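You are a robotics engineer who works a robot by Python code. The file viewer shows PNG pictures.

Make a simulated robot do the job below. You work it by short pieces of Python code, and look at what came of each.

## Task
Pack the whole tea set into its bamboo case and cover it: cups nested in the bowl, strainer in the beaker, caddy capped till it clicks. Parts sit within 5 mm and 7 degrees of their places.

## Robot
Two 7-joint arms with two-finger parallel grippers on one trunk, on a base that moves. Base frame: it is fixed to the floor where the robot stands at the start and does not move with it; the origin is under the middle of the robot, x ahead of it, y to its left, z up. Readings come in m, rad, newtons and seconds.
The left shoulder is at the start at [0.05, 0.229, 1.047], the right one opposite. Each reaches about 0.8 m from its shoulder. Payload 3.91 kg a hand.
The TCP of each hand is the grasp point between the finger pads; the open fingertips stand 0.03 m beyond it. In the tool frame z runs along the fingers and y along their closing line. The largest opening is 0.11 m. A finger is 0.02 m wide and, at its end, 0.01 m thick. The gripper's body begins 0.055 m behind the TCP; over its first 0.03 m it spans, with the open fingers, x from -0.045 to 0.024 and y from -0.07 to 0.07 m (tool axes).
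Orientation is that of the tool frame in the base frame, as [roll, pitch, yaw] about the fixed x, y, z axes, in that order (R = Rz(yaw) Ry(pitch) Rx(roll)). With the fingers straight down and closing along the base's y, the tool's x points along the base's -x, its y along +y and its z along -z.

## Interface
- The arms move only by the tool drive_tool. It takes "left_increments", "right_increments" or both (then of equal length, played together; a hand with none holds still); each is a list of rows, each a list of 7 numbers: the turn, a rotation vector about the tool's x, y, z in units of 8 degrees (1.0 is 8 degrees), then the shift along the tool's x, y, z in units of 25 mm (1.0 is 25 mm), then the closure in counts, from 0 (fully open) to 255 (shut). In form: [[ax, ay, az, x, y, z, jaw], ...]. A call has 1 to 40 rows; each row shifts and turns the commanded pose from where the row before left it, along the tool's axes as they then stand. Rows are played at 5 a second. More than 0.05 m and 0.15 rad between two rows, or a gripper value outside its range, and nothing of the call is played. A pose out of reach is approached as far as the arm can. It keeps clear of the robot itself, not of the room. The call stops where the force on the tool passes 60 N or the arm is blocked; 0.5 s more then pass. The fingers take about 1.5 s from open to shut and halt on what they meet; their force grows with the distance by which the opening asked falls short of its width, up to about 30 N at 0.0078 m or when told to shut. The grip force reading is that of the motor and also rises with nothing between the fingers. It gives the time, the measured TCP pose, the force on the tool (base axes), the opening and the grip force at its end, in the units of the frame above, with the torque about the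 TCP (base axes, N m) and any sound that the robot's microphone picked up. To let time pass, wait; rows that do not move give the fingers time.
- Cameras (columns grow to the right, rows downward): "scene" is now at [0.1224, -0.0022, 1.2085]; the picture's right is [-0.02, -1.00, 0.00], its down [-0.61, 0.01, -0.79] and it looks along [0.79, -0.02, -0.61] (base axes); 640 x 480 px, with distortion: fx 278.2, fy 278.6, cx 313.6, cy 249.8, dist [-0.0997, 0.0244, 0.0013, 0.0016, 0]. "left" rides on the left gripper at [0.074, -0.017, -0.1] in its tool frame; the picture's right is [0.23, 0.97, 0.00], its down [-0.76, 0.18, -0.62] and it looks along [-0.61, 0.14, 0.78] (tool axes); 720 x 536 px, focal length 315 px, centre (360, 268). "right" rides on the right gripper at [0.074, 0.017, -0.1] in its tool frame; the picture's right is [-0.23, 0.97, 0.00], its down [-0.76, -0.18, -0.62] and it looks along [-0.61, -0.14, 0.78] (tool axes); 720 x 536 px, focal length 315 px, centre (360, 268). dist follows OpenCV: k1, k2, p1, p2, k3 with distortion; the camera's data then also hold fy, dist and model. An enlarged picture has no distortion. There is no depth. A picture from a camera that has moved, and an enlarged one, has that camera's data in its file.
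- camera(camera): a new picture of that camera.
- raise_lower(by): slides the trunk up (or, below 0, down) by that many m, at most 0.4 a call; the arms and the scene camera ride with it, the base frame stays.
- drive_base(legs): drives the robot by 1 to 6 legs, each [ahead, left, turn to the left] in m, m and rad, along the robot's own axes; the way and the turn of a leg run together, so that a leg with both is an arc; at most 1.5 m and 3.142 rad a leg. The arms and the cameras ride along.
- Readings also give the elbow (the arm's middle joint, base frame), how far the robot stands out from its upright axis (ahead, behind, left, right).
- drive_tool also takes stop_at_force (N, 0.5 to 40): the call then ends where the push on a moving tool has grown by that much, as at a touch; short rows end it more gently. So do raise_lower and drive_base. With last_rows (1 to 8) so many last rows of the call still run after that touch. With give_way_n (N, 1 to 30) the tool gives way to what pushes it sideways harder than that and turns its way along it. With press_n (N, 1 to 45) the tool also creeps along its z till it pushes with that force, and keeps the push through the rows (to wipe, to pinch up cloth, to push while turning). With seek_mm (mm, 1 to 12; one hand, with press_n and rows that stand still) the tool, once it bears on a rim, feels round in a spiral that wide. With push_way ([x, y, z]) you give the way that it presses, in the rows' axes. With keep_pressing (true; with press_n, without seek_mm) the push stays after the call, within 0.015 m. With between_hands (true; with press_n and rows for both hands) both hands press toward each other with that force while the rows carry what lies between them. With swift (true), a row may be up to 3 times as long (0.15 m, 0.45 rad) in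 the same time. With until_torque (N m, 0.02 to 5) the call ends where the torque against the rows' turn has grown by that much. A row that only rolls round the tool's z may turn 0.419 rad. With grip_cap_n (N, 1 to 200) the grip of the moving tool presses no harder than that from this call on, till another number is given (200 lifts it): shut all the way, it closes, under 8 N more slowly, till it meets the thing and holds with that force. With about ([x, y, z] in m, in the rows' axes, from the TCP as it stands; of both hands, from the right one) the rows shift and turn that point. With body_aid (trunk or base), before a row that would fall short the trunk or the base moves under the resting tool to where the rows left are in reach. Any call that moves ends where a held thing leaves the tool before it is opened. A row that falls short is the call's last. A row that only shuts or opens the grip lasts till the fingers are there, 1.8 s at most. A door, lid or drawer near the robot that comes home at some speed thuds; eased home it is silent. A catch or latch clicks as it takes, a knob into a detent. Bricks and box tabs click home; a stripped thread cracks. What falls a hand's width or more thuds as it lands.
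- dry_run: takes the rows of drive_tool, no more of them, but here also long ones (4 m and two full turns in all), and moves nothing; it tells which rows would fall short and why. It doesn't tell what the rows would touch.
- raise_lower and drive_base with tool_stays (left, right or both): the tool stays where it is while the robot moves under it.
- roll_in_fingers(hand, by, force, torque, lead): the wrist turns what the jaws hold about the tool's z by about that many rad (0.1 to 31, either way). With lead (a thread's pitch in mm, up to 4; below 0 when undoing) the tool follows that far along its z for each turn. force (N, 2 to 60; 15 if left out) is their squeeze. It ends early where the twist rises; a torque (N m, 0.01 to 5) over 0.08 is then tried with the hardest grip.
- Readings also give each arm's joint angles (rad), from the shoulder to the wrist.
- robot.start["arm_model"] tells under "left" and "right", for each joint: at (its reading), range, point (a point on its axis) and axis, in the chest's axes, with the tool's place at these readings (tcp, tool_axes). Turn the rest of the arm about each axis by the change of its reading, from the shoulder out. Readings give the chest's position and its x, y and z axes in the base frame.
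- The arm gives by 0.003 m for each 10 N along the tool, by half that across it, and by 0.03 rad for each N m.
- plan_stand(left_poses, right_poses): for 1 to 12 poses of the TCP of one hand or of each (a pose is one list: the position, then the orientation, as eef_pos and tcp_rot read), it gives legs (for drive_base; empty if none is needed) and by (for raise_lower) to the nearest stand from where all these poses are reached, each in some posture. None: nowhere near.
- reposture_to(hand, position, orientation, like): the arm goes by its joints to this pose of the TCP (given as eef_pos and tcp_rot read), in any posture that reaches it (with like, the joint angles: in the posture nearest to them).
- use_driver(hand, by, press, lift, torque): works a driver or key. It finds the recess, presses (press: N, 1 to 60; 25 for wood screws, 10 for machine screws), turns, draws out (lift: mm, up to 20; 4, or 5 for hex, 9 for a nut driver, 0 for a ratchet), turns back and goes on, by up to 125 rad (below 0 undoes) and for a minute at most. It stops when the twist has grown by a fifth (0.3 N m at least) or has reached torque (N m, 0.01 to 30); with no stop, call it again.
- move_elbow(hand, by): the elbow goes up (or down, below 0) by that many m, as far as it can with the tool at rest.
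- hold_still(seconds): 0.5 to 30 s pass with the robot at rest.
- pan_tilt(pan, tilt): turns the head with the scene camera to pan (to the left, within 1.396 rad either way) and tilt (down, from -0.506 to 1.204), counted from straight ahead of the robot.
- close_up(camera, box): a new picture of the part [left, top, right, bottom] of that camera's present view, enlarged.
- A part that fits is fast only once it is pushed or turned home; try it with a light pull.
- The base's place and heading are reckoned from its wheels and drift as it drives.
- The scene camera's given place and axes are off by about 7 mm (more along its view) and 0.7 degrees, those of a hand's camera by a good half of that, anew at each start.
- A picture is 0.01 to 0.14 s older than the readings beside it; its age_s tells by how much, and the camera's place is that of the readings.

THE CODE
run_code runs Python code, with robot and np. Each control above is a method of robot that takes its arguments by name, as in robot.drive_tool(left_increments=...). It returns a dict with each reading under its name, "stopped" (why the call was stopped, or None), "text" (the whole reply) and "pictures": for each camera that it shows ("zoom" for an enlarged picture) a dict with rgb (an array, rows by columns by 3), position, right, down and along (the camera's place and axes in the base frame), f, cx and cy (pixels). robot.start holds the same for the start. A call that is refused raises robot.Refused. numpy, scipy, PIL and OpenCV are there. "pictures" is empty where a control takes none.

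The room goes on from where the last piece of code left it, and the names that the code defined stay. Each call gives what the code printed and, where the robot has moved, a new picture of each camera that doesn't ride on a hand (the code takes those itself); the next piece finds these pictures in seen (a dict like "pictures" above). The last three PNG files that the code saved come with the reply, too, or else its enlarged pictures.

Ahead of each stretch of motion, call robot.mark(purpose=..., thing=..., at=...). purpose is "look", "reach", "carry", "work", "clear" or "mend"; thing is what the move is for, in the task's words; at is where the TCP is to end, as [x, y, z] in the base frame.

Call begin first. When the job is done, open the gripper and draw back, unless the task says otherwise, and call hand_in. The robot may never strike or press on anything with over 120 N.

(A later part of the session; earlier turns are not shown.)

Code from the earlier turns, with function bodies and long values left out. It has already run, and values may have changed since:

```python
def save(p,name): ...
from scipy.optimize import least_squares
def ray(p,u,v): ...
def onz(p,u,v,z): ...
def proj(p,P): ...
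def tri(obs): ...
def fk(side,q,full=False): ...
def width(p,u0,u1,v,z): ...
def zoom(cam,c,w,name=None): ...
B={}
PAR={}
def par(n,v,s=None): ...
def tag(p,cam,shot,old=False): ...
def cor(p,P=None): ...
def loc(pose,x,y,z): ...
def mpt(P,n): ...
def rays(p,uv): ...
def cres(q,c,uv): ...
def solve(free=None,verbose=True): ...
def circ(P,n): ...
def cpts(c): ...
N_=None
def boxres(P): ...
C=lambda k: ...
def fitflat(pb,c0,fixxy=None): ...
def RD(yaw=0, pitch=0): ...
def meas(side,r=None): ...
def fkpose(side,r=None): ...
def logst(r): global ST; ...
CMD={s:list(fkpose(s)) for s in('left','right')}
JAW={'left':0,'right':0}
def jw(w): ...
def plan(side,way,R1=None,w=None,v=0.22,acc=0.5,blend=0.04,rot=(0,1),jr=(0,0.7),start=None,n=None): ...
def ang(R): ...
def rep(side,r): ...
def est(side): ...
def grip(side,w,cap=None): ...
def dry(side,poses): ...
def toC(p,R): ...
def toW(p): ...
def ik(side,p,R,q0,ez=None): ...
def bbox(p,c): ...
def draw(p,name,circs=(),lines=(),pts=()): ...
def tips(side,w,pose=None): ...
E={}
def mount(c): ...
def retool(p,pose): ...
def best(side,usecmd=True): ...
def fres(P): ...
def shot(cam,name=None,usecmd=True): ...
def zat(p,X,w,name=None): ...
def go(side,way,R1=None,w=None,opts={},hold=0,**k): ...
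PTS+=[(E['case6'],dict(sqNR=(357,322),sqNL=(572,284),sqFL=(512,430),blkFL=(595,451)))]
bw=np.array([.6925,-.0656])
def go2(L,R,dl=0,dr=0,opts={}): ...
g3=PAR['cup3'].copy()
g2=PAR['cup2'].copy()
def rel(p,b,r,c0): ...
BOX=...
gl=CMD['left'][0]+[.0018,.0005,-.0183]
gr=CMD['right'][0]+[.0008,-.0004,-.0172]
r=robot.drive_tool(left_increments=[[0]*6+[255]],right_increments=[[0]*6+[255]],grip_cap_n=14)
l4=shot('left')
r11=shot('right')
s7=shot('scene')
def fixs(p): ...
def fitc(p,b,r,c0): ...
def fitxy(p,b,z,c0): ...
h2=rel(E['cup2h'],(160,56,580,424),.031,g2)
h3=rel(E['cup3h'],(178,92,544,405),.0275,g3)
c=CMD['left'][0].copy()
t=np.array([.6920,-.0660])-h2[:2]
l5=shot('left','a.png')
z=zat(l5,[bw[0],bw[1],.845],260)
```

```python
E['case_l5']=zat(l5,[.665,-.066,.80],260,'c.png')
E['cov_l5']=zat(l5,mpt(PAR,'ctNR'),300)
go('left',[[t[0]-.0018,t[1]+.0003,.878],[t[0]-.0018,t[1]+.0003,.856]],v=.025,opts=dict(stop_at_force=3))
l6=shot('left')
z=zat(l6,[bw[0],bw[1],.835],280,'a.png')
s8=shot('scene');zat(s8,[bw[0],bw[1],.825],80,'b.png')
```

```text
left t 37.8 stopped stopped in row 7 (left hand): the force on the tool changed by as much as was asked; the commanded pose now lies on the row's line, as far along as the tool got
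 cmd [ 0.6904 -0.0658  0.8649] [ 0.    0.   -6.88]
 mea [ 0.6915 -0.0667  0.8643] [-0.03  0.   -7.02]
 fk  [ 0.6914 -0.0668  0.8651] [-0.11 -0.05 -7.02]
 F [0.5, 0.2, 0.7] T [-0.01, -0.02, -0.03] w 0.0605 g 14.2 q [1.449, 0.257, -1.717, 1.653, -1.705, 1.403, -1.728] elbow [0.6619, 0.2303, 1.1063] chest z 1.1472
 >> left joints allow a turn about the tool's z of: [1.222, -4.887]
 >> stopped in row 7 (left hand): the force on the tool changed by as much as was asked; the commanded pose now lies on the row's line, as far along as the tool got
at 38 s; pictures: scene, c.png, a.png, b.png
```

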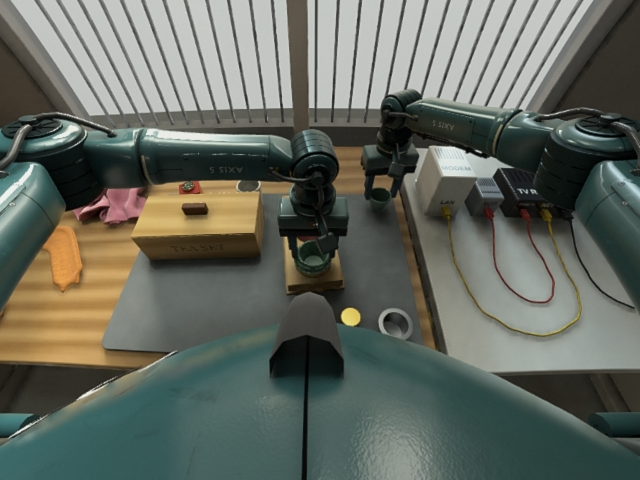

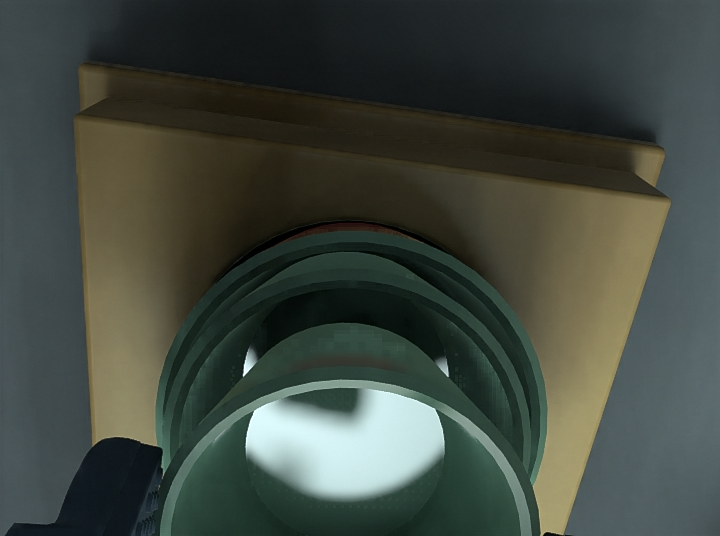

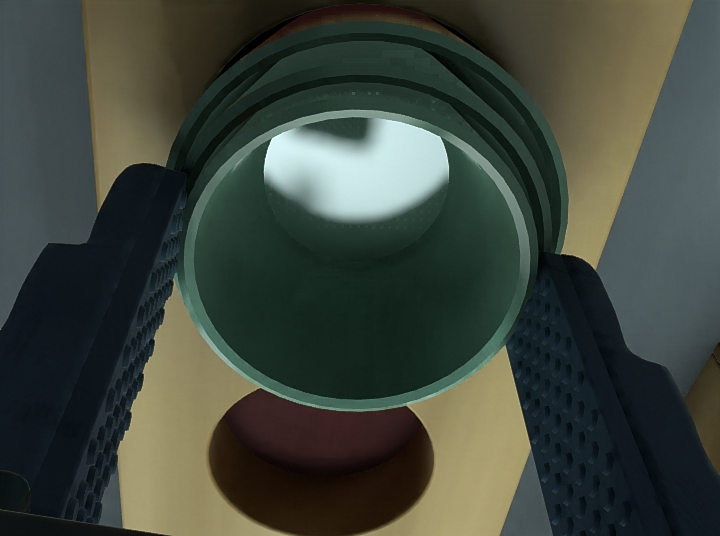

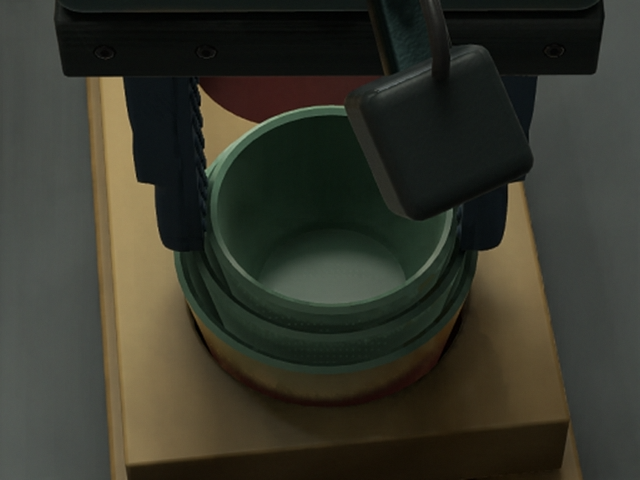

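```python
PTS+=[(E['case_l5'],dict(blkNR=(73,115),blkNL=(672,199),pltNR=(78,64),pltNL=(666,149)))]
solve(verbose=False);gb=PAR['beaker'].copy();print(gb,PAR['case'],PAR['cam_l'])
c=CMD['left'][0].copy();cr=CMD['right'][0].copy();t=np.array([.6915,-.0664])
robot.mark(purpose="clear",thing="middle cup",at=[c[0],c[1],.91])
grip('left',.071)
robot.mark(purpose="carry",thing="small cup",at=[t[0],t[1],.871])
go2(dict(way=[[c[0],c[1],.915],[gb[0],gb[1],.925],[gb[0],gb[1],.876]],R1=RD(-.09),w=.078,v=.22,blend=.025,jr=(.3,.7)),
    dict(way=[[cr[0],cr[1],.93],[t[0],t[1],.942],[t[0],t[1],.897]],v=.17,acc=.35,blend=.02),dr=2)
l7=shot('left');r12=shot('right')
z=zat(r12,[bw[0],bw[1],.845],260);draw(z,'a.png',[np.r_[.6912,-.0664,.839,.031],np.r_[.6912,-.0664,.897+h3[2],.0275]])
z=zat(l7,gb[:3],260);print(bbox(z,gb));draw(z,'b.png',[gb]);E['beaker']=z;save(l7,'c.png')
```

```text
[0.9124 0.0644 0.834  0.029 ] [ 0.7699 -0.0665 -0.0096] [-0.0022  0.0009 -0.0045 -0.0013 -0.0013  0.0041]
left t 38.3 stopped None
 cmd [ 0.6904 -0.0658  0.8649] [ 0.    0.   -6.88]
 mea [ 0.6915 -0.0667  0.8642] [-0.03  0.11 -7.02]
 fk  [ 0.6914 -0.0668  0.8651] [-0.11 -0.05 -7.02]
 F [0.0, 0.2, 0.1] T [0.0, -0.01, -0.01] w 0.0706 g 0.0 q [1.449, 0.257, -1.717, 1.653, -1.705, 1.403, -1.728] elbow [0.6619, 0.2303, 1.1063] chest z 1.1473
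 >> left joints allow a turn about the tool's z of: [1.222, -4.887]
left t 41.8 stopped None
 cmd [0.9124 0.0644 0.876 ] [ 0.    0.   -5.16]
 mea [0.9127 0.0647 0.8757] [-0.02  0.11 -4.96]
 fk  [0.9129 0.063  0.8749] [ 0.    0.01 -5.06]
 F [-0.8, 0.2, -0.5] T [-0.01, -0.01, 0.02] w 0.0776 g 0.2 q [1.45, 0.239, -1.632, 0.747, -1.585, 1.424, -2.597] elbow [0.6634, 0.2221, 1.1105] chest z 1.1475
 >> left joints allow a turn about the tool's z of: [0.349, -5.585]
 >> right joints allow a turn about the tool's z of: [4.887, -1.047]
right t 41.8 stopped None
 cmd [ 0.6915 -0.0664  0.897 ] [0. 0. 0.]
 mea [ 0.6906 -0.0665  0.8966] [ 0.21 -0.29  0.21]
 fk  [ 0.6907 -0.0677  0.8967] [ 0.26 -0.2   0.21]
 F [0.2, 0.5, 0.0] T [0.01, 0.0, 0.0] w 0.0537 g 14.6 q [1.607, 0.257, -1.803, 1.689, -1.564, 1.34, -1.838] elbow [0.5948, -0.3443, 1.1543] chest z 1.1475
 >> left joints allow a turn about the tool's z of: [0.349, -5.585]
 >> right joints allow a turn about the tool's z of: [4.887, -1.047]
[196.2 102.2 528.4 401.8]
at 42 s; pictures: scene, a.png, b.png, c.png
```

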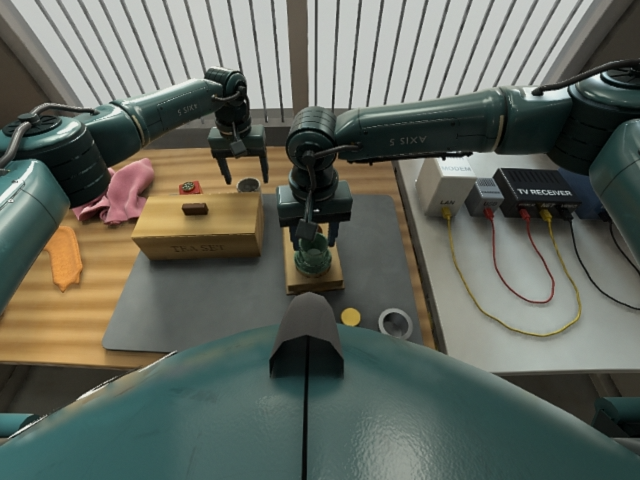

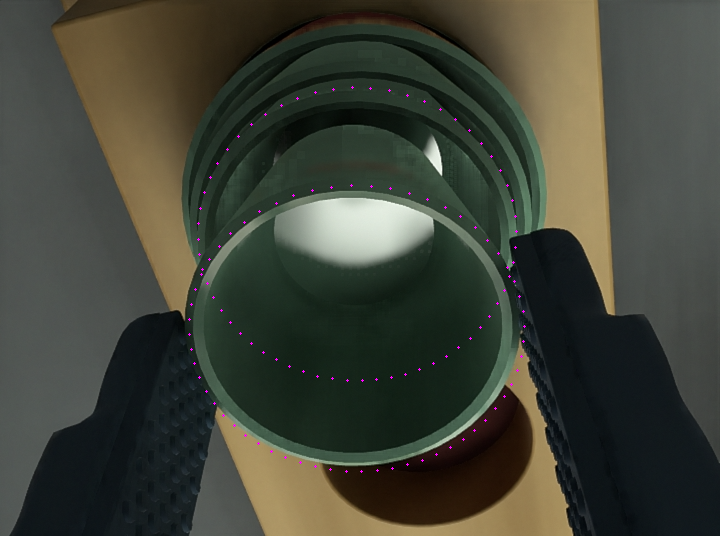

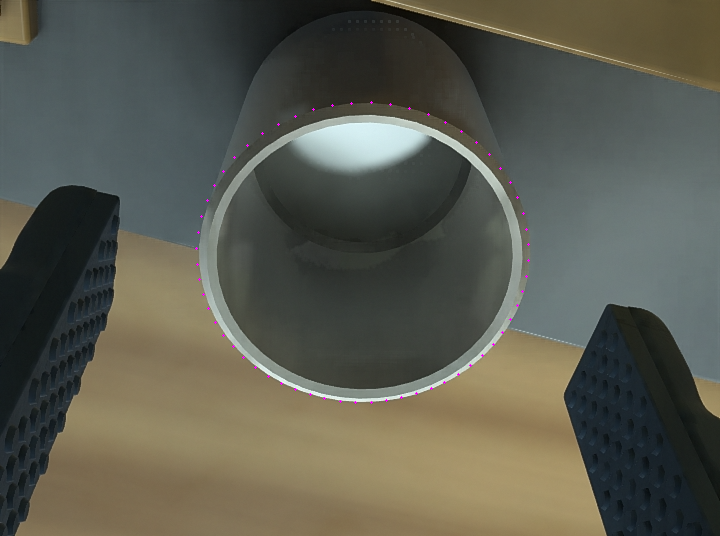

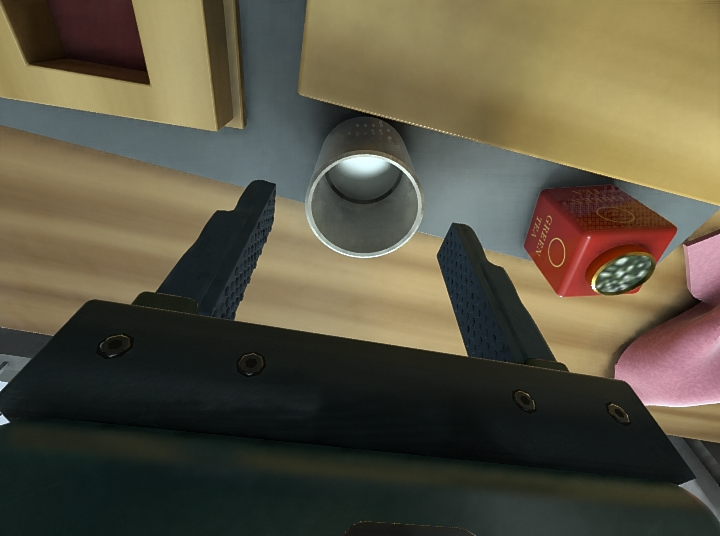

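```python
E['caddy7']=zat(l7,[.931,.213,.81],200,'b.png')
E['case7']=tag(zoom('left',(160,80),320,'c.png'),'l',l7['shot']);retool(E['case7'],l7['tool'])
go('right',[[t[0]+.0007,t[1]+.0004,.887],[t[0]+.0007,t[1]+.0004,.864]],v=.025,opts=dict(stop_at_force=3))
r13=shot('right')
z=zat(r13,[bw[0],bw[1],.84],280,'a.png')
```

```text
right t 43.8 stopped stopped in row 7 (right hand): the force on the tool changed by as much as was asked; the commanded pose now lies on the row's line, as far along as the tool got
 cmd [ 0.6922 -0.066   0.8726] [0. 0. 0.]
 mea [ 0.6932 -0.0669  0.8733] [ 0.21 -0.29  0.21]
 fk  [ 0.6937 -0.0672  0.8722] [ 0.18 -0.35  0.14]
 F [-0.3, 0.8, 0.5] T [-0.02, 0.02, 0.0] w 0.0537 g 14.7 q [1.564, 0.243, -1.831, 1.658, -1.606, 1.306, -1.843] elbow [0.5947, -0.3398, 1.1408] chest z 1.1475
 >> right joints allow a turn about the tool's z of: [4.887, -1.047]
 >> stopped in row 7 (right hand): the force on the tool changed by as much as was asked; the commanded pose now lies on the row's line, as far along as the tool got
at 44 s; pictures: scene, b.png, c.png, a.png
```

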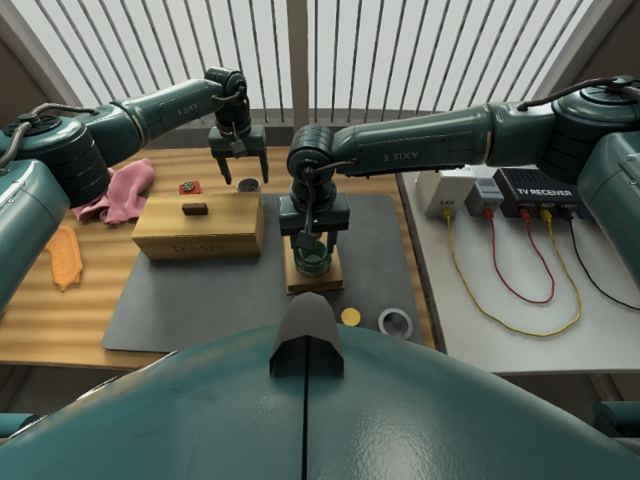

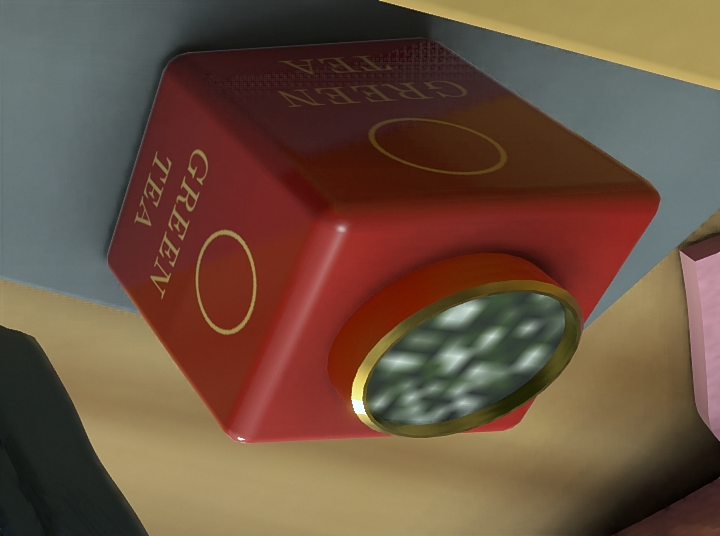

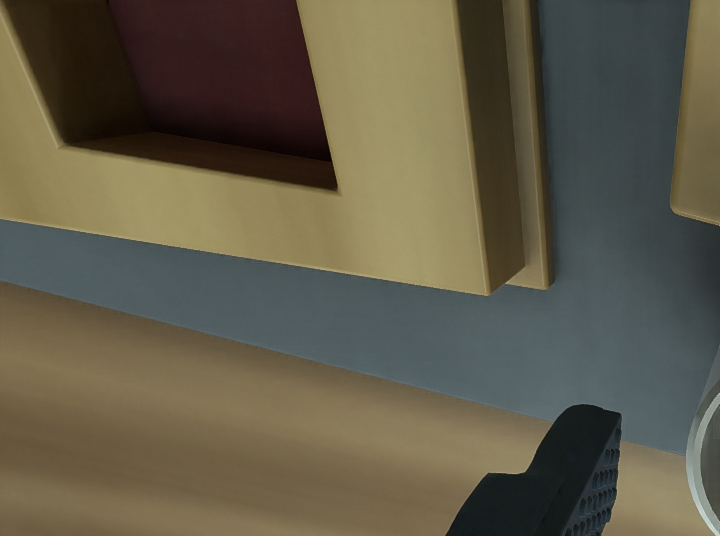

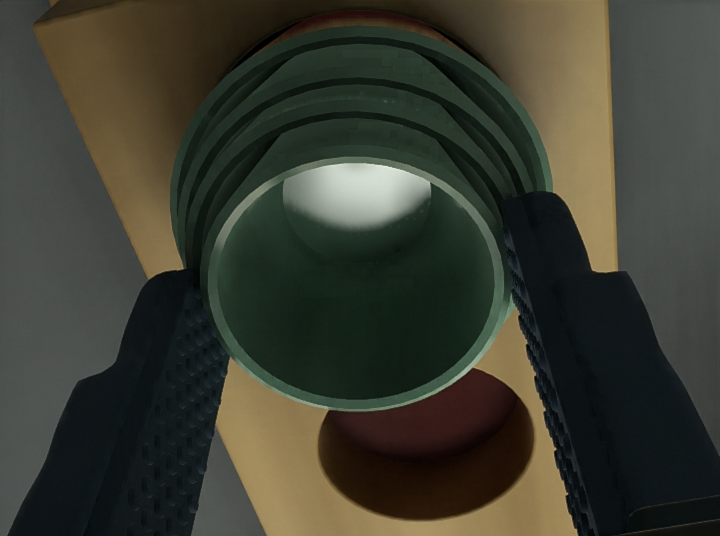

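```python
db=rel(E['beaker'],(199,102,530,402),.029,gb)
PTS+=[(E['case7'],dict(sqFR=(59,148),sqFL=(339,191),blkFL=(487,296),pltFL=(549,290),ctFR=(669,213)))]
BOX+=[(E['beaker'],dict(beaker=(199,102,530,402),beaker_b=(N_,11,N_,N_))),(E['caddy7'],dict(neck=(351,279,582,438)))]
solve(verbose=False);gs=PAR['strn'].copy();print(gs,PAR['neck'],PAR['bot'])
c=CMD['right'][0].copy()
robot.mark(purpose="clear",thing="small cup",at=[c[0],c[1],.91])
grip('right',.064)
gl=CMD['left'][0]+[db[0],db[1],db[2]+.012]
robot.mark(purpose="reach",thing="beaker and strainer",at=list(gl))
go2(dict(way=[gl],v=.06,acc=.2),
    dict(way=[[c[0],c[1],.908],[gs[0],gs[1],.895],[gs[0],gs[1],.86]],R1=RD(0),w=.08,v=.2,blend=.02,jr=(.3,.7)),dl=3)
grip('left',0,cap=16)
r14=shot('right','a.png');l8=shot('left')
z=zat(r14,gs[:3],260);print(bbox(z,gs));draw(z,'b.png',[gs]);E['strn']=z
z=zat(l8,gb[:3]-[0,0,.01],300);print(bbox(z,gb));draw(z,'c.png',[gb]);E['beakerh']=z
```

```text
centre [0.9125 0.0648 0.8338] minus tool [-0.0002  0.0009 -0.0417] res [-0.4  0.4  0.4 -0.5]
[ 0.539  -0.1922  0.8188  0.0303] [0.9301 0.2131 0.836  0.0159] [0.0293 0.0262 0.0229 0.0194 0.0277 0.0226 0.0191]
right t 44.3 stopped None
 cmd [ 0.6922 -0.066   0.8726] [0. 0. 0.]
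 mea [ 0.6932 -0.067   0.8732] [ 0.21 -0.29  0.21]
 fk  [ 0.6929 -0.0671  0.8715] [ 0.23 -0.13  0.11]
 F [0.3, 0.0, -0.5] T [-0.02, -0.01, -0.02] w 0.064 g 0.0 q [1.562, 0.243, -1.831, 1.658, -1.604, 1.306, -1.843] elbow [0.5947, -0.3398, 1.1408] chest z 1.1475
 >> right joints allow a turn about the tool's z of: [4.887, -1.047]
left t 46.5 stopped None
 cmd [0.9122 0.0653 0.8463] [ 0.    0.   -5.16]
 mea [0.9142 0.063  0.8445] [-0.02  0.11 -4.96]
 fk  [0.9132 0.0638 0.8447] [-0.03  0.04 -5.03]
 F [-0.5, -0.2, 0.3] T [0.02, 0.03, -0.04] w 0.0776 g 0.0 q [1.4, 0.213, -1.641, 0.689, -1.595, 1.375, -2.625] elbow [0.6614, 0.2151, 1.0937] chest z 1.1478
 >> left joints allow a turn about the tool's z of: [0.349, -5.585]
 >> right joints allow a turn about the tool's z of: [4.712, -1.396]
right t 46.5 stopped None
 cmd [ 0.539  -0.1922  0.86  ] [0. 0. 0.]
 mea [ 0.5402 -0.1916  0.86  ] [ 0.15 -0.4   0.32]
 fk  [ 0.5397 -0.1931  0.8598] [ 0.06 -0.23  0.3 ]
 F [0.6, 0.9, -0.1] T [0.01, -0.01, 0.01] w 0.0783 g 0.0 q [1.574, 0.768, -1.988, 2.377, -1.881, 1.285, -1.613] elbow [0.5088, -0.4768, 1.1367] chest z 1.1478
 >> left joints allow a turn about the tool's z of: [0.349, -5.585]
 >> right joints allow a turn about the tool's z of: [4.712, -1.396]
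left t 47.9 stopped None
 cmd [0.9122 0.0653 0.8463] [ 0.    0.   -5.16]
 mea [0.9143 0.0632 0.8446] [-0.02  0.11 -4.96]
 fk  [0.9135 0.065  0.8447] [-0.01  0.04 -5.03]
 F [-0.4, 0.1, 0.2] T [-0.02, 0.03, 0.0] w 0.0573 g 14.4 q [1.4, 0.215, -1.641, 0.689, -1.595, 1.375, -2.627] elbow [0.6614, 0.2151, 1.0937] chest z 1.1478
 >> left joints allow a turn about the tool's z of: [0.349, -5.585]
[191.1 100.2 529.9 402.9]
[190.1 137.6 532.1 423.7]
at 48 s; pictures: scene, a.png, b.png, c.png
```

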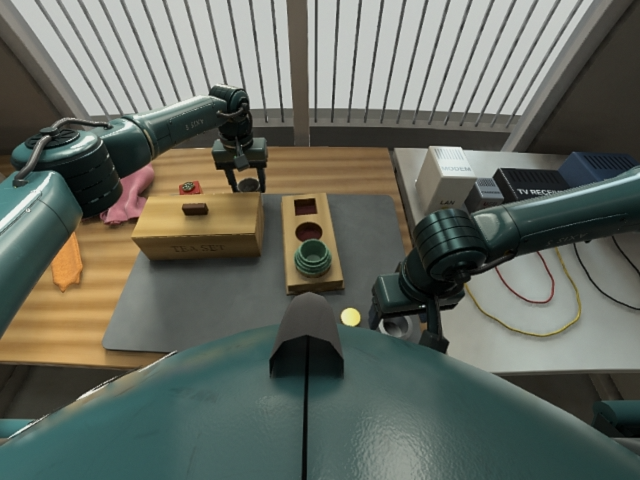

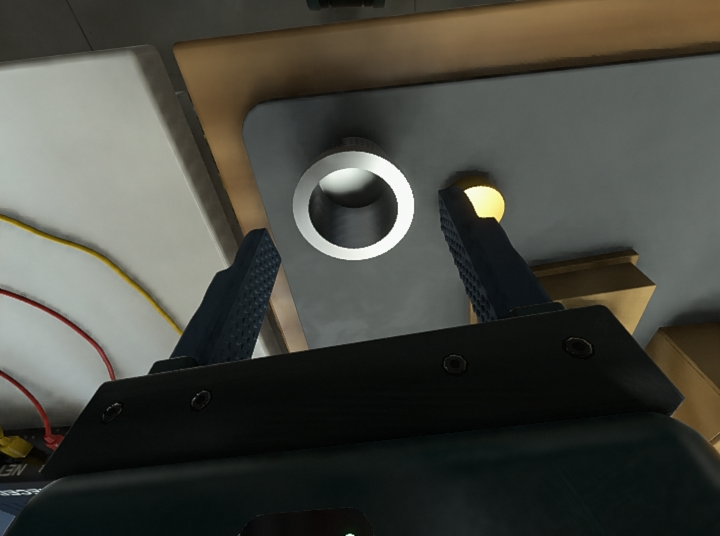

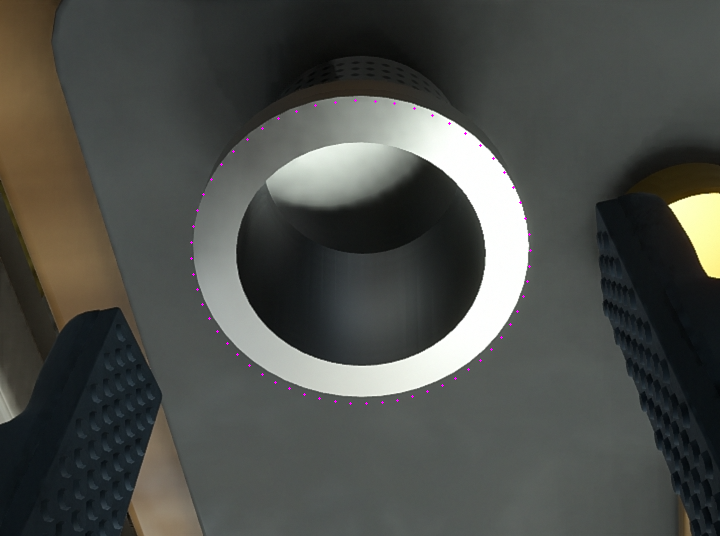

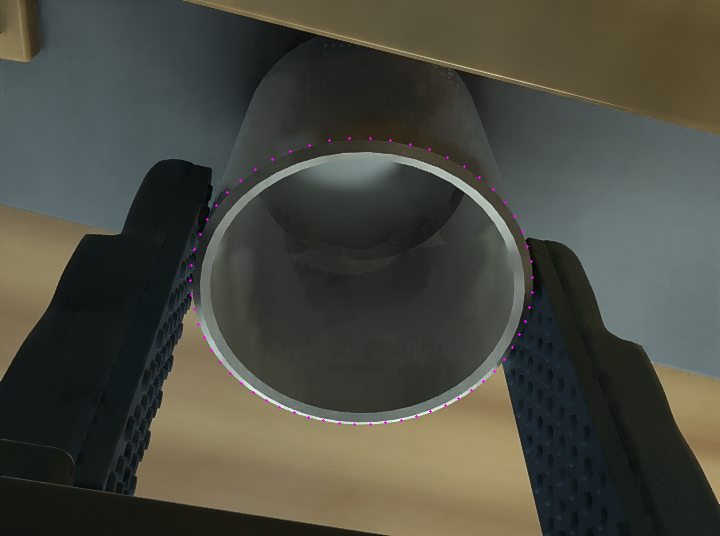

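```python
hb=rel(E['beakerh'],(192,139,533,425),.029,gb);ds=rel(E['strn'],(193,96,529,397),.0302,gs)
p2=circ(PAR,'p2');print(p2)
CMD['left'][0]=np.array([.9130,.0646,.8455])
c=CMD['left'][0].copy();t=p2[:2]-hb[:2]
gr=CMD['right'][0]+[ds[0],ds[1],ds[2]+.023]
robot.mark(purpose="carry",thing="beaker",at=[t[0],t[1],.854])
go2(dict(way=[[c[0],c[1],.95],[t[0],t[1],.95],[t[0],t[1],.883]],v=.17,acc=.35,blend=.018),
    dict(way=[gr],v=.06,acc=.2),dr=6)
l9=shot('left','a.png')
z=zat(l9,[p2[0],p2[1],.835],260);E['bk9']=z;draw(z,'b.png',[p2,np.r_[p2[:2],.883+hb[2],.029],np.r_[p2[:2],.883+hb[2]-.0627,.0277]])
s9=shot('scene');z=fixs(zat(s9,[p2[0],p2[1],.82],80));draw(z,'c.png',[p2,np.r_[p2[:2],.883+hb[2],.029],np.r_[p2[:2],.883+hb[2]-.0627,.0277]])
```

```text
centre [0.9127 0.0647 0.834 ] minus tool [-0.0005 -0.0001 -0.0113] res [-0.2  0.3  0.2 -0.3]
centre [ 0.5388 -0.1921  0.8173] minus tool [-0.0011  0.0001 -0.0427] res [ 0.1 -0.1 -0.1  0.1]
[ 0.7733 -0.0665  0.8048  0.0305]
left t 50.9 stopped None
 cmd [ 0.7738 -0.0664  0.883 ] [ 0.    0.   -5.16]
 mea [ 0.7736 -0.0673  0.8828] [-0.02  0.11 -4.96]
 fk  [ 0.7748 -0.0667  0.8816] [-0.06  0.07 -4.93]
 F [0.1, -0.7, -0.9] T [-0.01, 0.0, 0.0] w 0.0572 g 14.7 q [1.464, 0.197, -1.66, 1.319, -1.644, 1.438, -1.976] elbow [0.6656, 0.2107, 1.1145] chest z 1.1478
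 >> left joints allow a turn about the tool's z of: [0.873, -5.236]
 >> right joints allow a turn about the tool's z of: [5.061, -1.571]
right t 50.9 stopped None
 cmd [ 0.5379 -0.1921  0.8403] [0. 0. 0.]
 mea [ 0.5394 -0.1938  0.8396] [ 0.15 -0.29  0.21]
 fk  [ 0.5389 -0.1935  0.8385] [ 0.16 -0.21  0.17]
 F [-0.4, 0.0, 0.6] T [-0.02, 0.03, -0.02] w 0.0783 g 0.0 q [1.522, 0.759, -2.019, 2.349, -1.951, 1.258, -1.606] elbow [0.5064, -0.4784, 1.127] chest z 1.1478
 >> left joints allow a turn about the tool's z of: [0.873, -5.236]
 >> right joints allow a turn about the tool's z of: [5.061, -1.571]
at 51 s; pictures: scene, a.png, b.png, c.png
```

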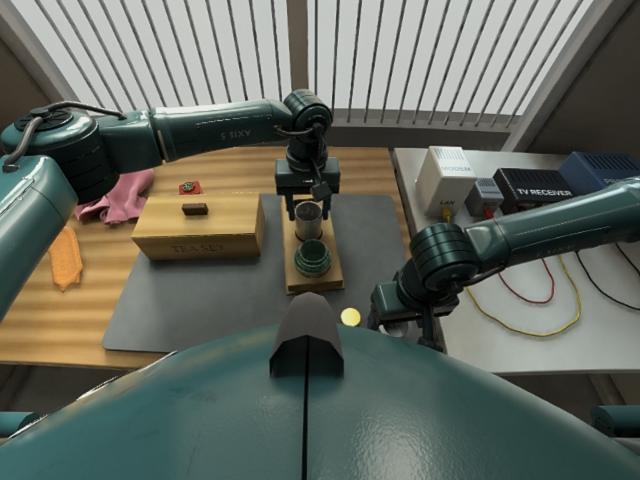

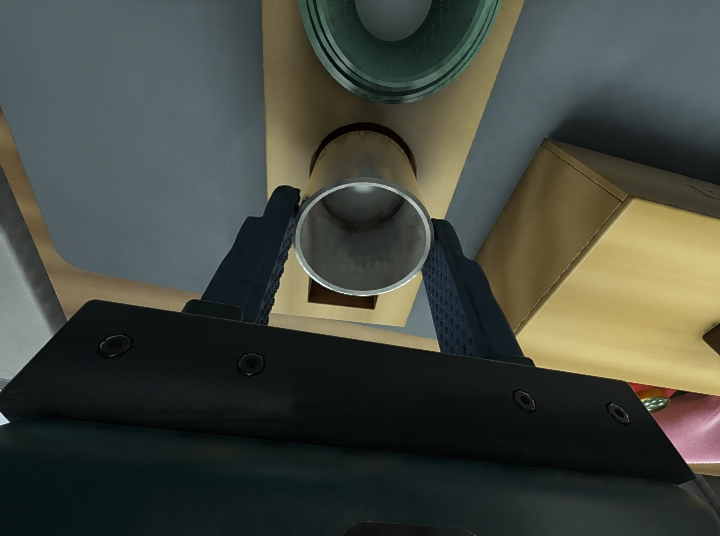

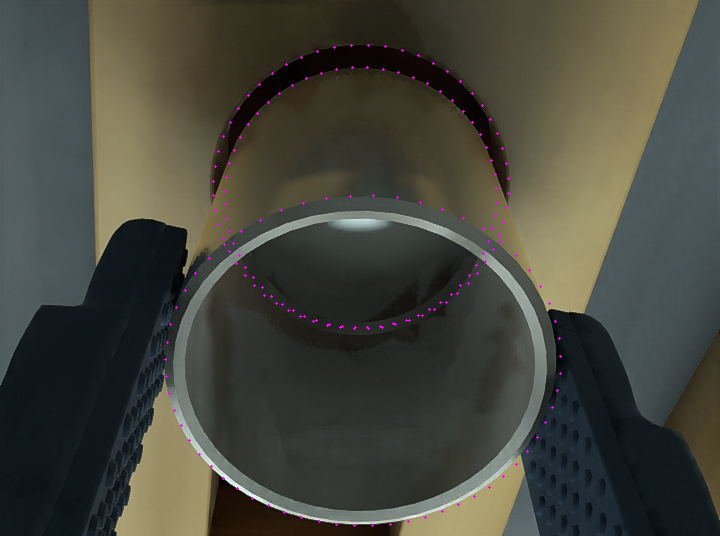

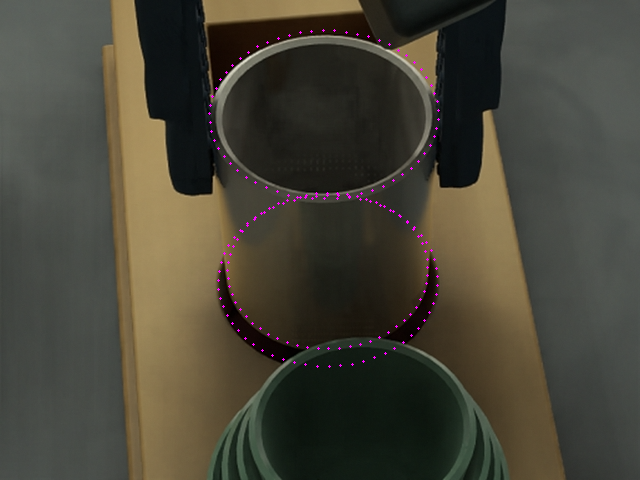

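```python
E['case9']=zat(l9,[.87,-.066,.8048],220,'b.png')
E['cov9']=zat(l9,[.80,.04,.83],330,'c.png')
go('left',[[t[0],t[1]+.0002,.848]],v=.025,opts=dict(stop_at_force=4))
l10=shot('left');zat(l10,[p2[0],p2[1],.825],300,'a.png')
```

```text
left t 53.2 stopped stopped in row 8 (left hand): the force on the tool changed by as much as was asked; the commanded pose now lies on the row's line, as far along as the tool got
 cmd [ 0.7738 -0.0662  0.8525] [ 0.    0.   -5.16]
 mea [ 0.7746 -0.0665  0.8528] [-0.09  0.11 -5.08]
 fk  [ 0.7739 -0.0667  0.8524] [-0.11  0.11 -5.07]
 F [-0.8, 0.9, -0.7] T [0.02, 0.0, 0.02] w 0.0572 g 14.4 q [1.417, 0.187, -1.686, 1.293, -1.676, 1.391, -1.986] elbow [0.6603, 0.2065, 1.0984] chest z 1.1478
 >> left joints allow a turn about the tool's z of: [0.873, -5.061]
 >> stopped in row 8 (left hand): the force on the tool changed by as much as was asked; the commanded pose now lies on the row's line, as far along as the tool got
at 53 s; pictures: scene, b.png, c.png, a.png
```

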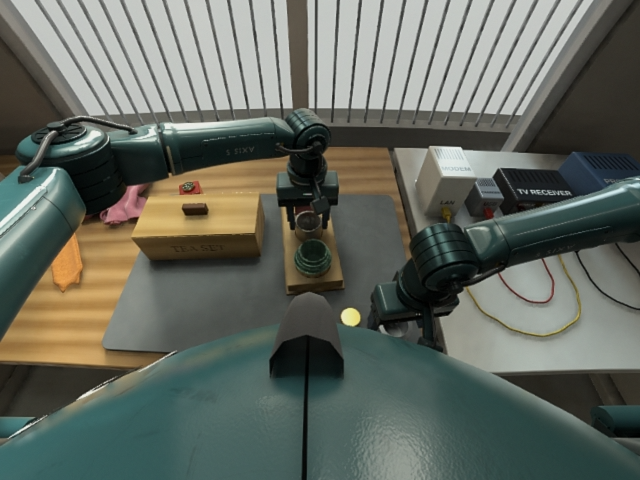

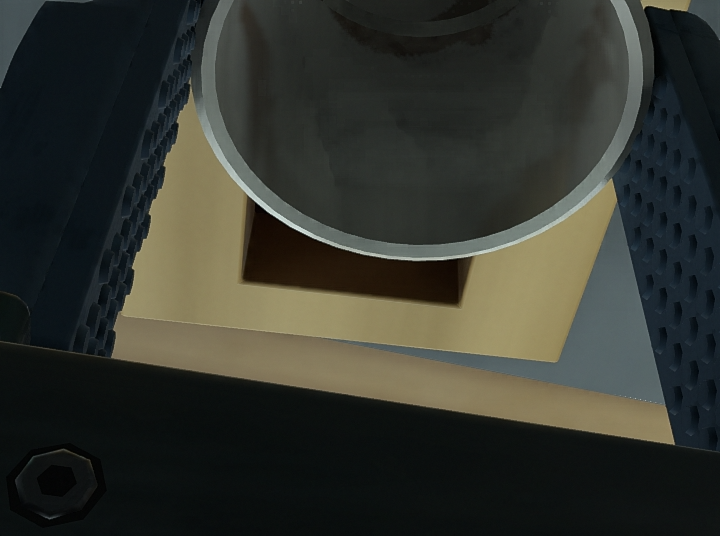

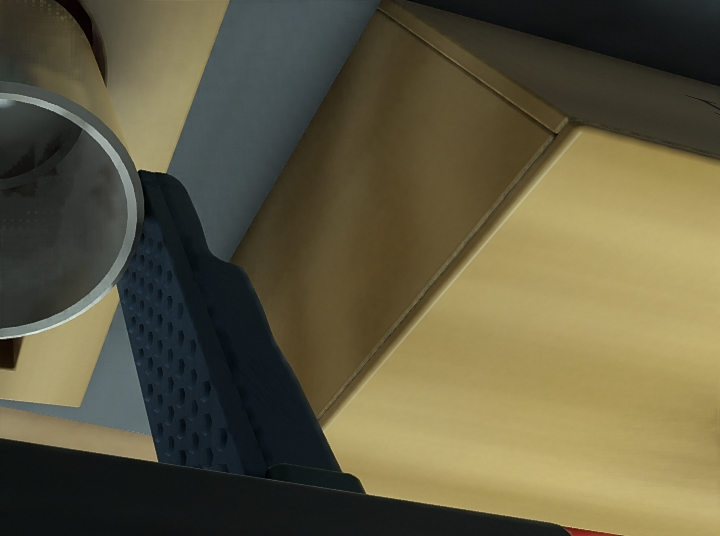

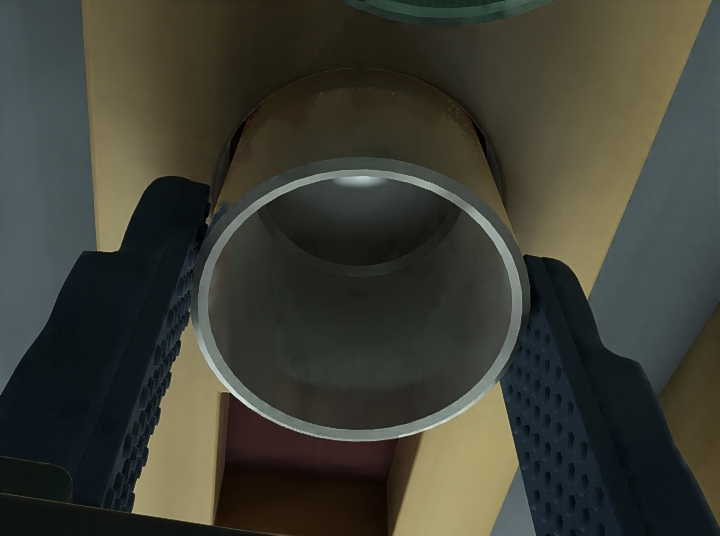

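```python
q=cor(E['caddy7']);ys=[]
for a,b,z in(((185,52),(425,38),.772),((163,68),(108,255),.772),((245,442),(505,431),.825),((659,205),(525,415),.825)):
    d=onz(q,*b,z)-onz(q,*a,z);ys.append((np.arctan2(d[1],d[0])+np.pi/4)%(np.pi/2)-np.pi/4)
print(ys);cy=float(np.mean(ys));gn=PAR['neck'].copy()
c=CMD['left'][0].copy()
robot.mark(purpose="reach",thing="strainer",at=list(CMD['right'][0]))
r=robot.drive_tool(left_increments=[[0]*6+[jw(.07)]],right_increments=[[0]*6+[255]],grip_cap_n=14);logst(r);JAW.update(left=jw(.07),right=255);rep('right',r)
r15=shot('right');E['strnh']=zat(r15,gs[:3],260,'c.png')
if 0.055<r['right_gripper_width']<0.063:
    CMD['right'][0]=np.array([.5387,-.1928,.8396]);cr=CMD['right'][0].copy();t=np.array([.7733,-.0665])
    robot.mark(purpose="carry",thing="strainer",at=[t[0],t[1],.872])
    go2(dict(way=[[c[0],c[1],.93],[gn[0],gn[1],.94],[gn[0],gn[1],.875]],R1=RD(cy),w=.072,v=.22,blend=.025,rot=(.15,.85)),
        dict(way=[[cr[0],cr[1],.935],[t[0],t[1],.955],[t[0],t[1],.916]],v=.19,acc=.35,blend=.025),dr=2)
    l11=shot('left');r16=shot('right')
    z=zat(r16,[t[0],t[1],.86],260);draw(z,'a.png',[np.r_[t,.8415,.029],np.r_[t,.916-.0223,.0302],np.r_[t,.916-.0223-.0465,.0226]]);E['st16']=z
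    z=zat(l11,gn[:3]-[0,0,.015],240);draw(z,'b.png',[gn],[[loc([gn[0],gn[1],cy],a*.0245,b*.0245,.826) for a,b in((1,1),(1,-1),(-1,-1),(-1,1))]]);E['caddy11']=z;print(bbox(z,gn))
```

```text
[np.float64(0.20911364189539627), np.float64(0.22523509926903595), np.float64(0.20690507535296954), np.float64(0.22634978176397014)]
right t 54.8 stopped None
 cmd [ 0.5379 -0.1921  0.8403] [0. 0. 0.]
 mea [ 0.5393 -0.1938  0.8396] [ 0.15 -0.29  0.21]
 fk  [ 0.5393 -0.1935  0.8386] [ 0.16 -0.32  0.21]
 F [0.7, 0.6, 0.8] T [0.0, -0.01, -0.01] w 0.0588 g 14.7 q [1.522, 0.759, -2.019, 2.349, -1.953, 1.258, -1.606] elbow [0.5064, -0.4784, 1.127] chest z 1.1478
 >> left joints allow a turn about the tool's z of: [0.873, -5.061]
 >> right joints allow a turn about the tool's z of: [5.061, -1.571]
left t 58.3 stopped None
 cmd [0.9301 0.2131 0.875 ] [ 0.    0.   12.43]
 mea [0.9289 0.2126 0.8767] [ 0.03  0.11 12.35]
 fk  [0.9304 0.2133 0.8756] [-0.08  0.04 12.21]
 F [0.6, 0.3, 0.2] T [-0.02, 0.0, 0.01] w 0.0703 g 0.0 q [1.438, 0.503, -1.597, 0.752, -1.583, 1.424, -2.557] elbow [0.6463, 0.3005, 1.1092] chest z 1.1488
 >> left joints allow a turn about the tool's z of: [0.349, -5.411]
 >> right joints allow a turn about the tool's z of: [5.411, -0.873]
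right t 58.3 stopped None
 cmd [ 0.7733 -0.0665  0.916 ] [0. 0. 0.]
 mea [ 0.7728 -0.0668  0.9159] [ 0.15 -0.29  0.21]
 fk  [ 0.7732 -0.068   0.9153] [ 0.1  -0.24  0.2 ]
 F [-0.5, -0.5, -0.7] T [0.01, 0.01, 0.02] w 0.0588 g 14.7 q [1.602, 0.147, -1.756, 1.309, -1.496, 1.401, -2.112] elbow [0.601, -0.3121, 1.1549] chest z 1.1488
 >> left joints allow a turn about the tool's z of: [0.349, -5.411]
 >> right joints allow a turn about the tool's z of: [5.411, -0.873]
[263.4 217.6 461.1 394.2]
at 58 s; pictures: scene, c.png, a.png, b.png
```

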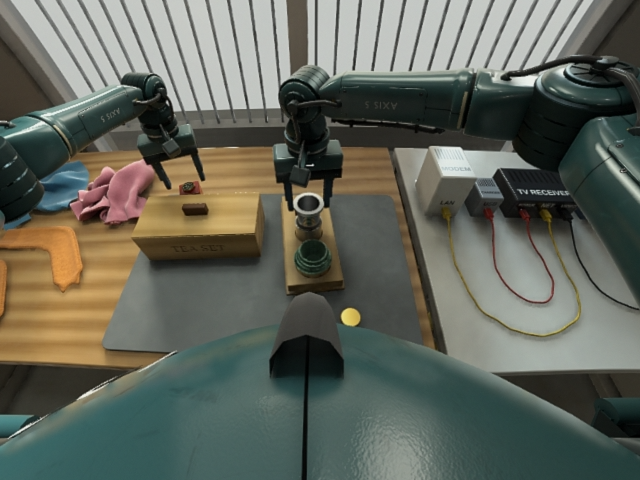

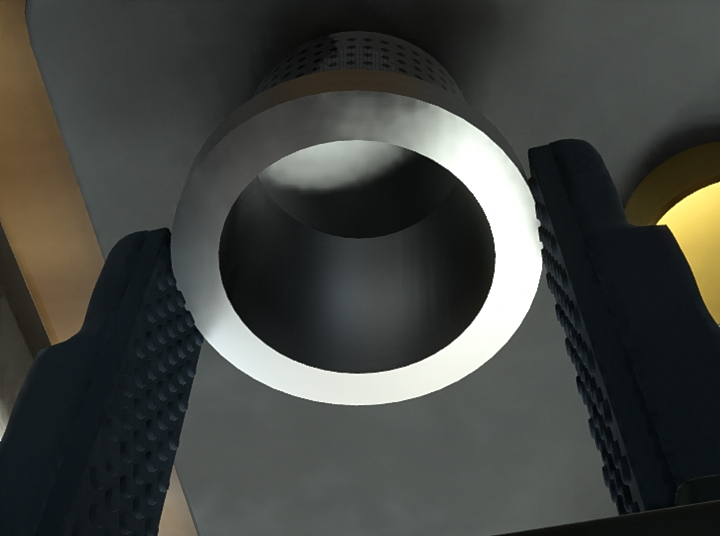

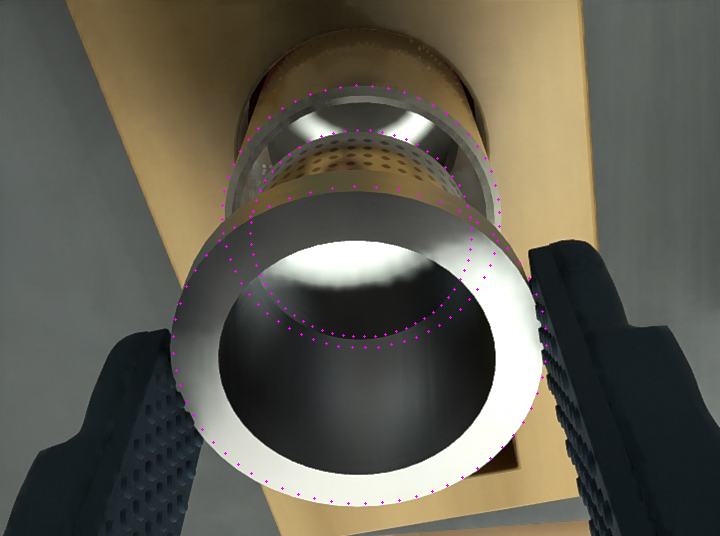

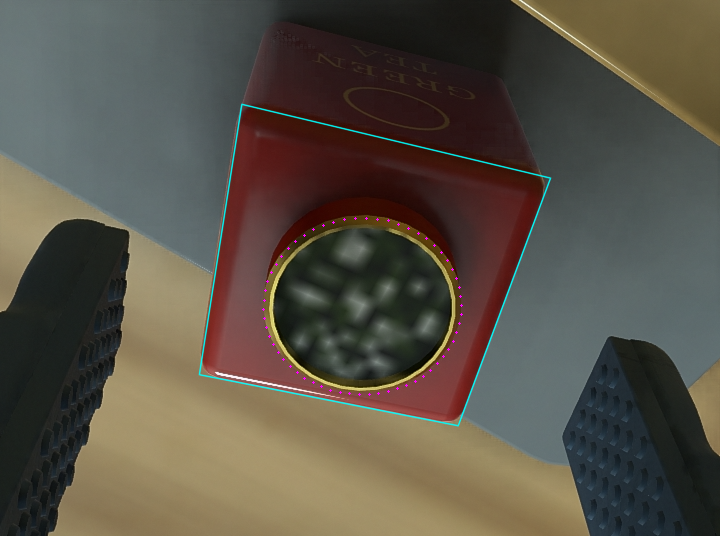

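```python
dn=rel(E['caddy11'],(264,214,460,392),.0159,gn)
go('right',[[t[0]-.0003,t[1]+.0003,.863]],v=.025,opts=dict(stop_at_force=3))
r17=shot('right');zat(r17,[t[0],t[1],.84],280,'a.png')
s10=shot('scene');z=fixs(zat(s10,[p2[0],p2[1],.835],80,'b.png'))
```

```text
centre [0.93   0.2131 0.8352] minus tool [ 0.     -0.     -0.0404] res [-0.6  0.7  0.6 -0.8]
right t 61.0 stopped stopped in row 11 (right hand): the force on the tool changed by as much as was asked; the commanded pose now lies on the row's line, as far along as the tool got
 cmd [ 0.773  -0.0662  0.8713] [0. 0. 0.]
 mea [ 0.7726 -0.0686  0.8717] [ 0.21 -0.29  0.21]
 fk  [ 0.7732 -0.067   0.8711] [ 0.14 -0.27  0.28]
 F [0.2, -0.4, 0.3] T [0.07, -0.01, -0.03] w 0.0588 g 14.6 q [1.527, 0.129, -1.794, 1.274, -1.548, 1.335, -2.119] elbow [0.6021, -0.3071, 1.1286] chest z 1.1487
 >> right joints allow a turn about the tool's z of: [5.061, -0.873]
 >> stopped in row 11 (right hand): the force on the tool changed by as much as was asked; the commanded pose now lies on the row's line, as far along as the tool got
at 61 s; pictures: scene, a.png, b.png
```

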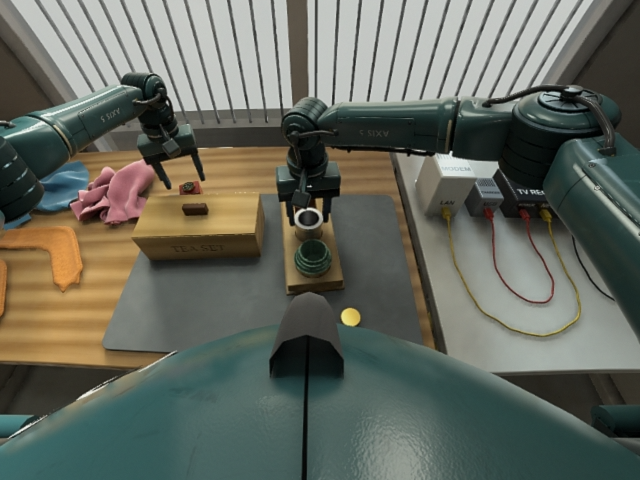

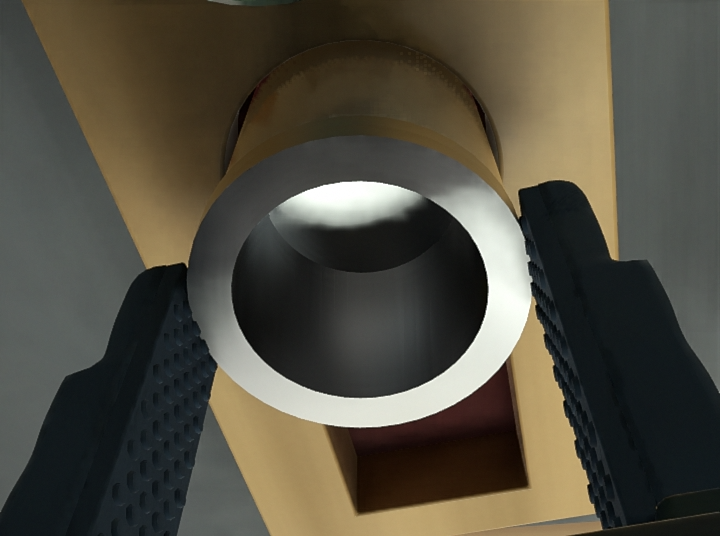

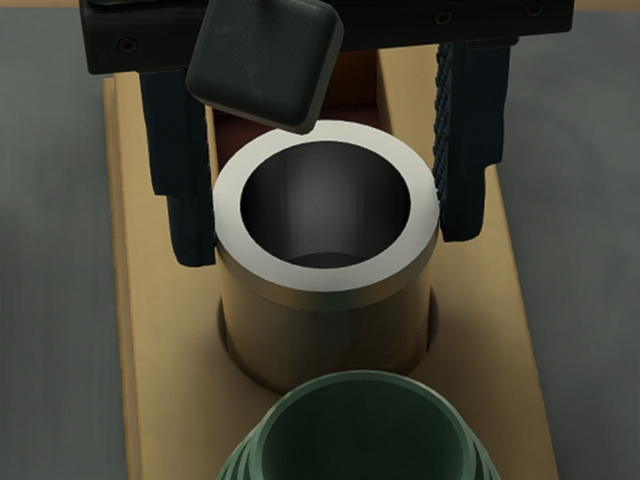

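```python
BOX+=[(E['strn'],dict(strn=(193,96,529,397),strn_i=(236,142,486,366))),(E['caddy11'],dict(neck=(264,214,460,392)))]
PTS+=[(E['case9'],dict(sqFR=(241,281),sqFL=(461,305),blkFL=(558,362)))]
solve(verbose=False);gc=PAR['cap'].copy();print(gc,PAR['zm'],PAR['case'],PAR['cdim'])
c=CMD['right'][0].copy()
robot.mark(purpose="clear",thing="strainer",at=[c[0],c[1],.915])
grip('right',.07)
gl=CMD['left'][0]+[0,0,-.038]
robot.mark(purpose="reach",thing="caddy and cap",at=list(gl))
go2(dict(way=[gl],v=.06,acc=.2),
    dict(way=[[c[0],c[1],.915],[gc[0],gc[1],.905],[gc[0],gc[1],.826]],w=.056,v=.2,blend=.025,jr=(.3,.7)),dl=4)
grip('left',0,cap=18)
r18=shot('right','a.png');l12=shot('left')
z=zat(r18,gc[:3],200);print(bbox(z,gc));draw(z,'b.png',[gc,circ(PAR,'cap_b')]);E['cap']=z
z=zat(l12,gn[:3]-[0,0,.015],280);draw(z,'c.png',[gn],[[loc([gn[0],gn[1],cy],a*.0245,b*.0245,.826) for a,b in((1,1),(1,-1),(-1,-1),(-1,1))]]);E['caddy12']=z;print(bbox(z,gn))
```

```text
[ 0.5756 -0.1235  0.7845  0.0183] [0.7715] [ 0.77   -0.0664 -0.0094] [0.1243 0.0546 0.8046 0.1294 0.0596 0.7781 0.0818 0.0264]
right t 61.6 stopped None
 cmd [ 0.773  -0.0662  0.8713] [0. 0. 0.]
 mea [ 0.7725 -0.0686  0.8715] [ 0.21 -0.29  0.21]
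 fk  [ 0.7732 -0.067   0.8712] [ 0.14 -0.27  0.28]
 F [0.4, 0.0, 0.0] T [0.02, 0.0, -0.04] w 0.0698 g 0.0 q [1.527, 0.129, -1.794, 1.274, -1.548, 1.335, -2.119] elbow [0.6021, -0.3071, 1.1286] chest z 1.1488
 >> right joints allow a turn about the tool's z of: [5.061, -0.873]
left t 64.0 stopped None
 cmd [0.9301 0.2131 0.837 ] [ 0.    0.   12.43]
 mea [0.9305 0.2128 0.8391] [ 0.03  0.06 12.35]
 fk  [0.9311 0.2142 0.8382] [-0.1   0.05 12.34]
 F [-0.1, -0.2, 0.0] T [-0.01, 0.02, -0.04] w 0.0703 g 0.1 q [1.374, 0.463, -1.6, 0.67, -1.587, 1.36, -2.595] elbow [0.6465, 0.2924, 1.093] chest z 1.149
 >> left joints allow a turn about the tool's z of: [0.349, -5.585]
 >> right joints allow a turn about the tool's z of: [4.887, -1.571]
right t 64.0 stopped None
 cmd [ 0.5756 -0.1235  0.826 ] [0. 0. 0.]
 mea [ 0.5762 -0.126   0.8256] [ 0.26 -0.46  0.26]
 fk  [ 0.5753 -0.1253  0.8247] [ 0.13 -0.41  0.19]
 F [-0.2, 0.2, -0.2] T [-0.02, -0.02, 0.02] w 0.0556 g 0.0 q [1.485, 0.478, -1.97, 2.135, -1.89, 1.246, -1.539] elbow [0.5632, -0.4079, 1.1178] chest z 1.149
 >> left joints allow a turn about the tool's z of: [0.349, -5.585]
 >> right joints allow a turn about the tool's z of: [4.887, -1.571]
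left t 65.2 stopped None
 cmd [0.9301 0.2131 0.837 ] [ 0.    0.   12.43]
 mea [0.9305 0.2127 0.839 ] [ 0.03  0.06 12.35]
 fk  [0.9311 0.2142 0.8382] [-0.1   0.05 12.34]
 F [1.2, 0.8, 0.2] T [-0.01, -0.03, 0.04] w 0.0496 g 16.4 q [1.374, 0.463, -1.6, 0.67, -1.587, 1.36, -2.595] elbow [0.6465, 0.2924, 1.093] chest z 1.149
 >> left joints allow a turn about the tool's z of: [0.349, -5.585]
[228.8 143.2 493.2 377.8]
[256.8 232.2 467.4 401.4]
at 65 s; pictures: scene, a.png, b.png, c.png
```

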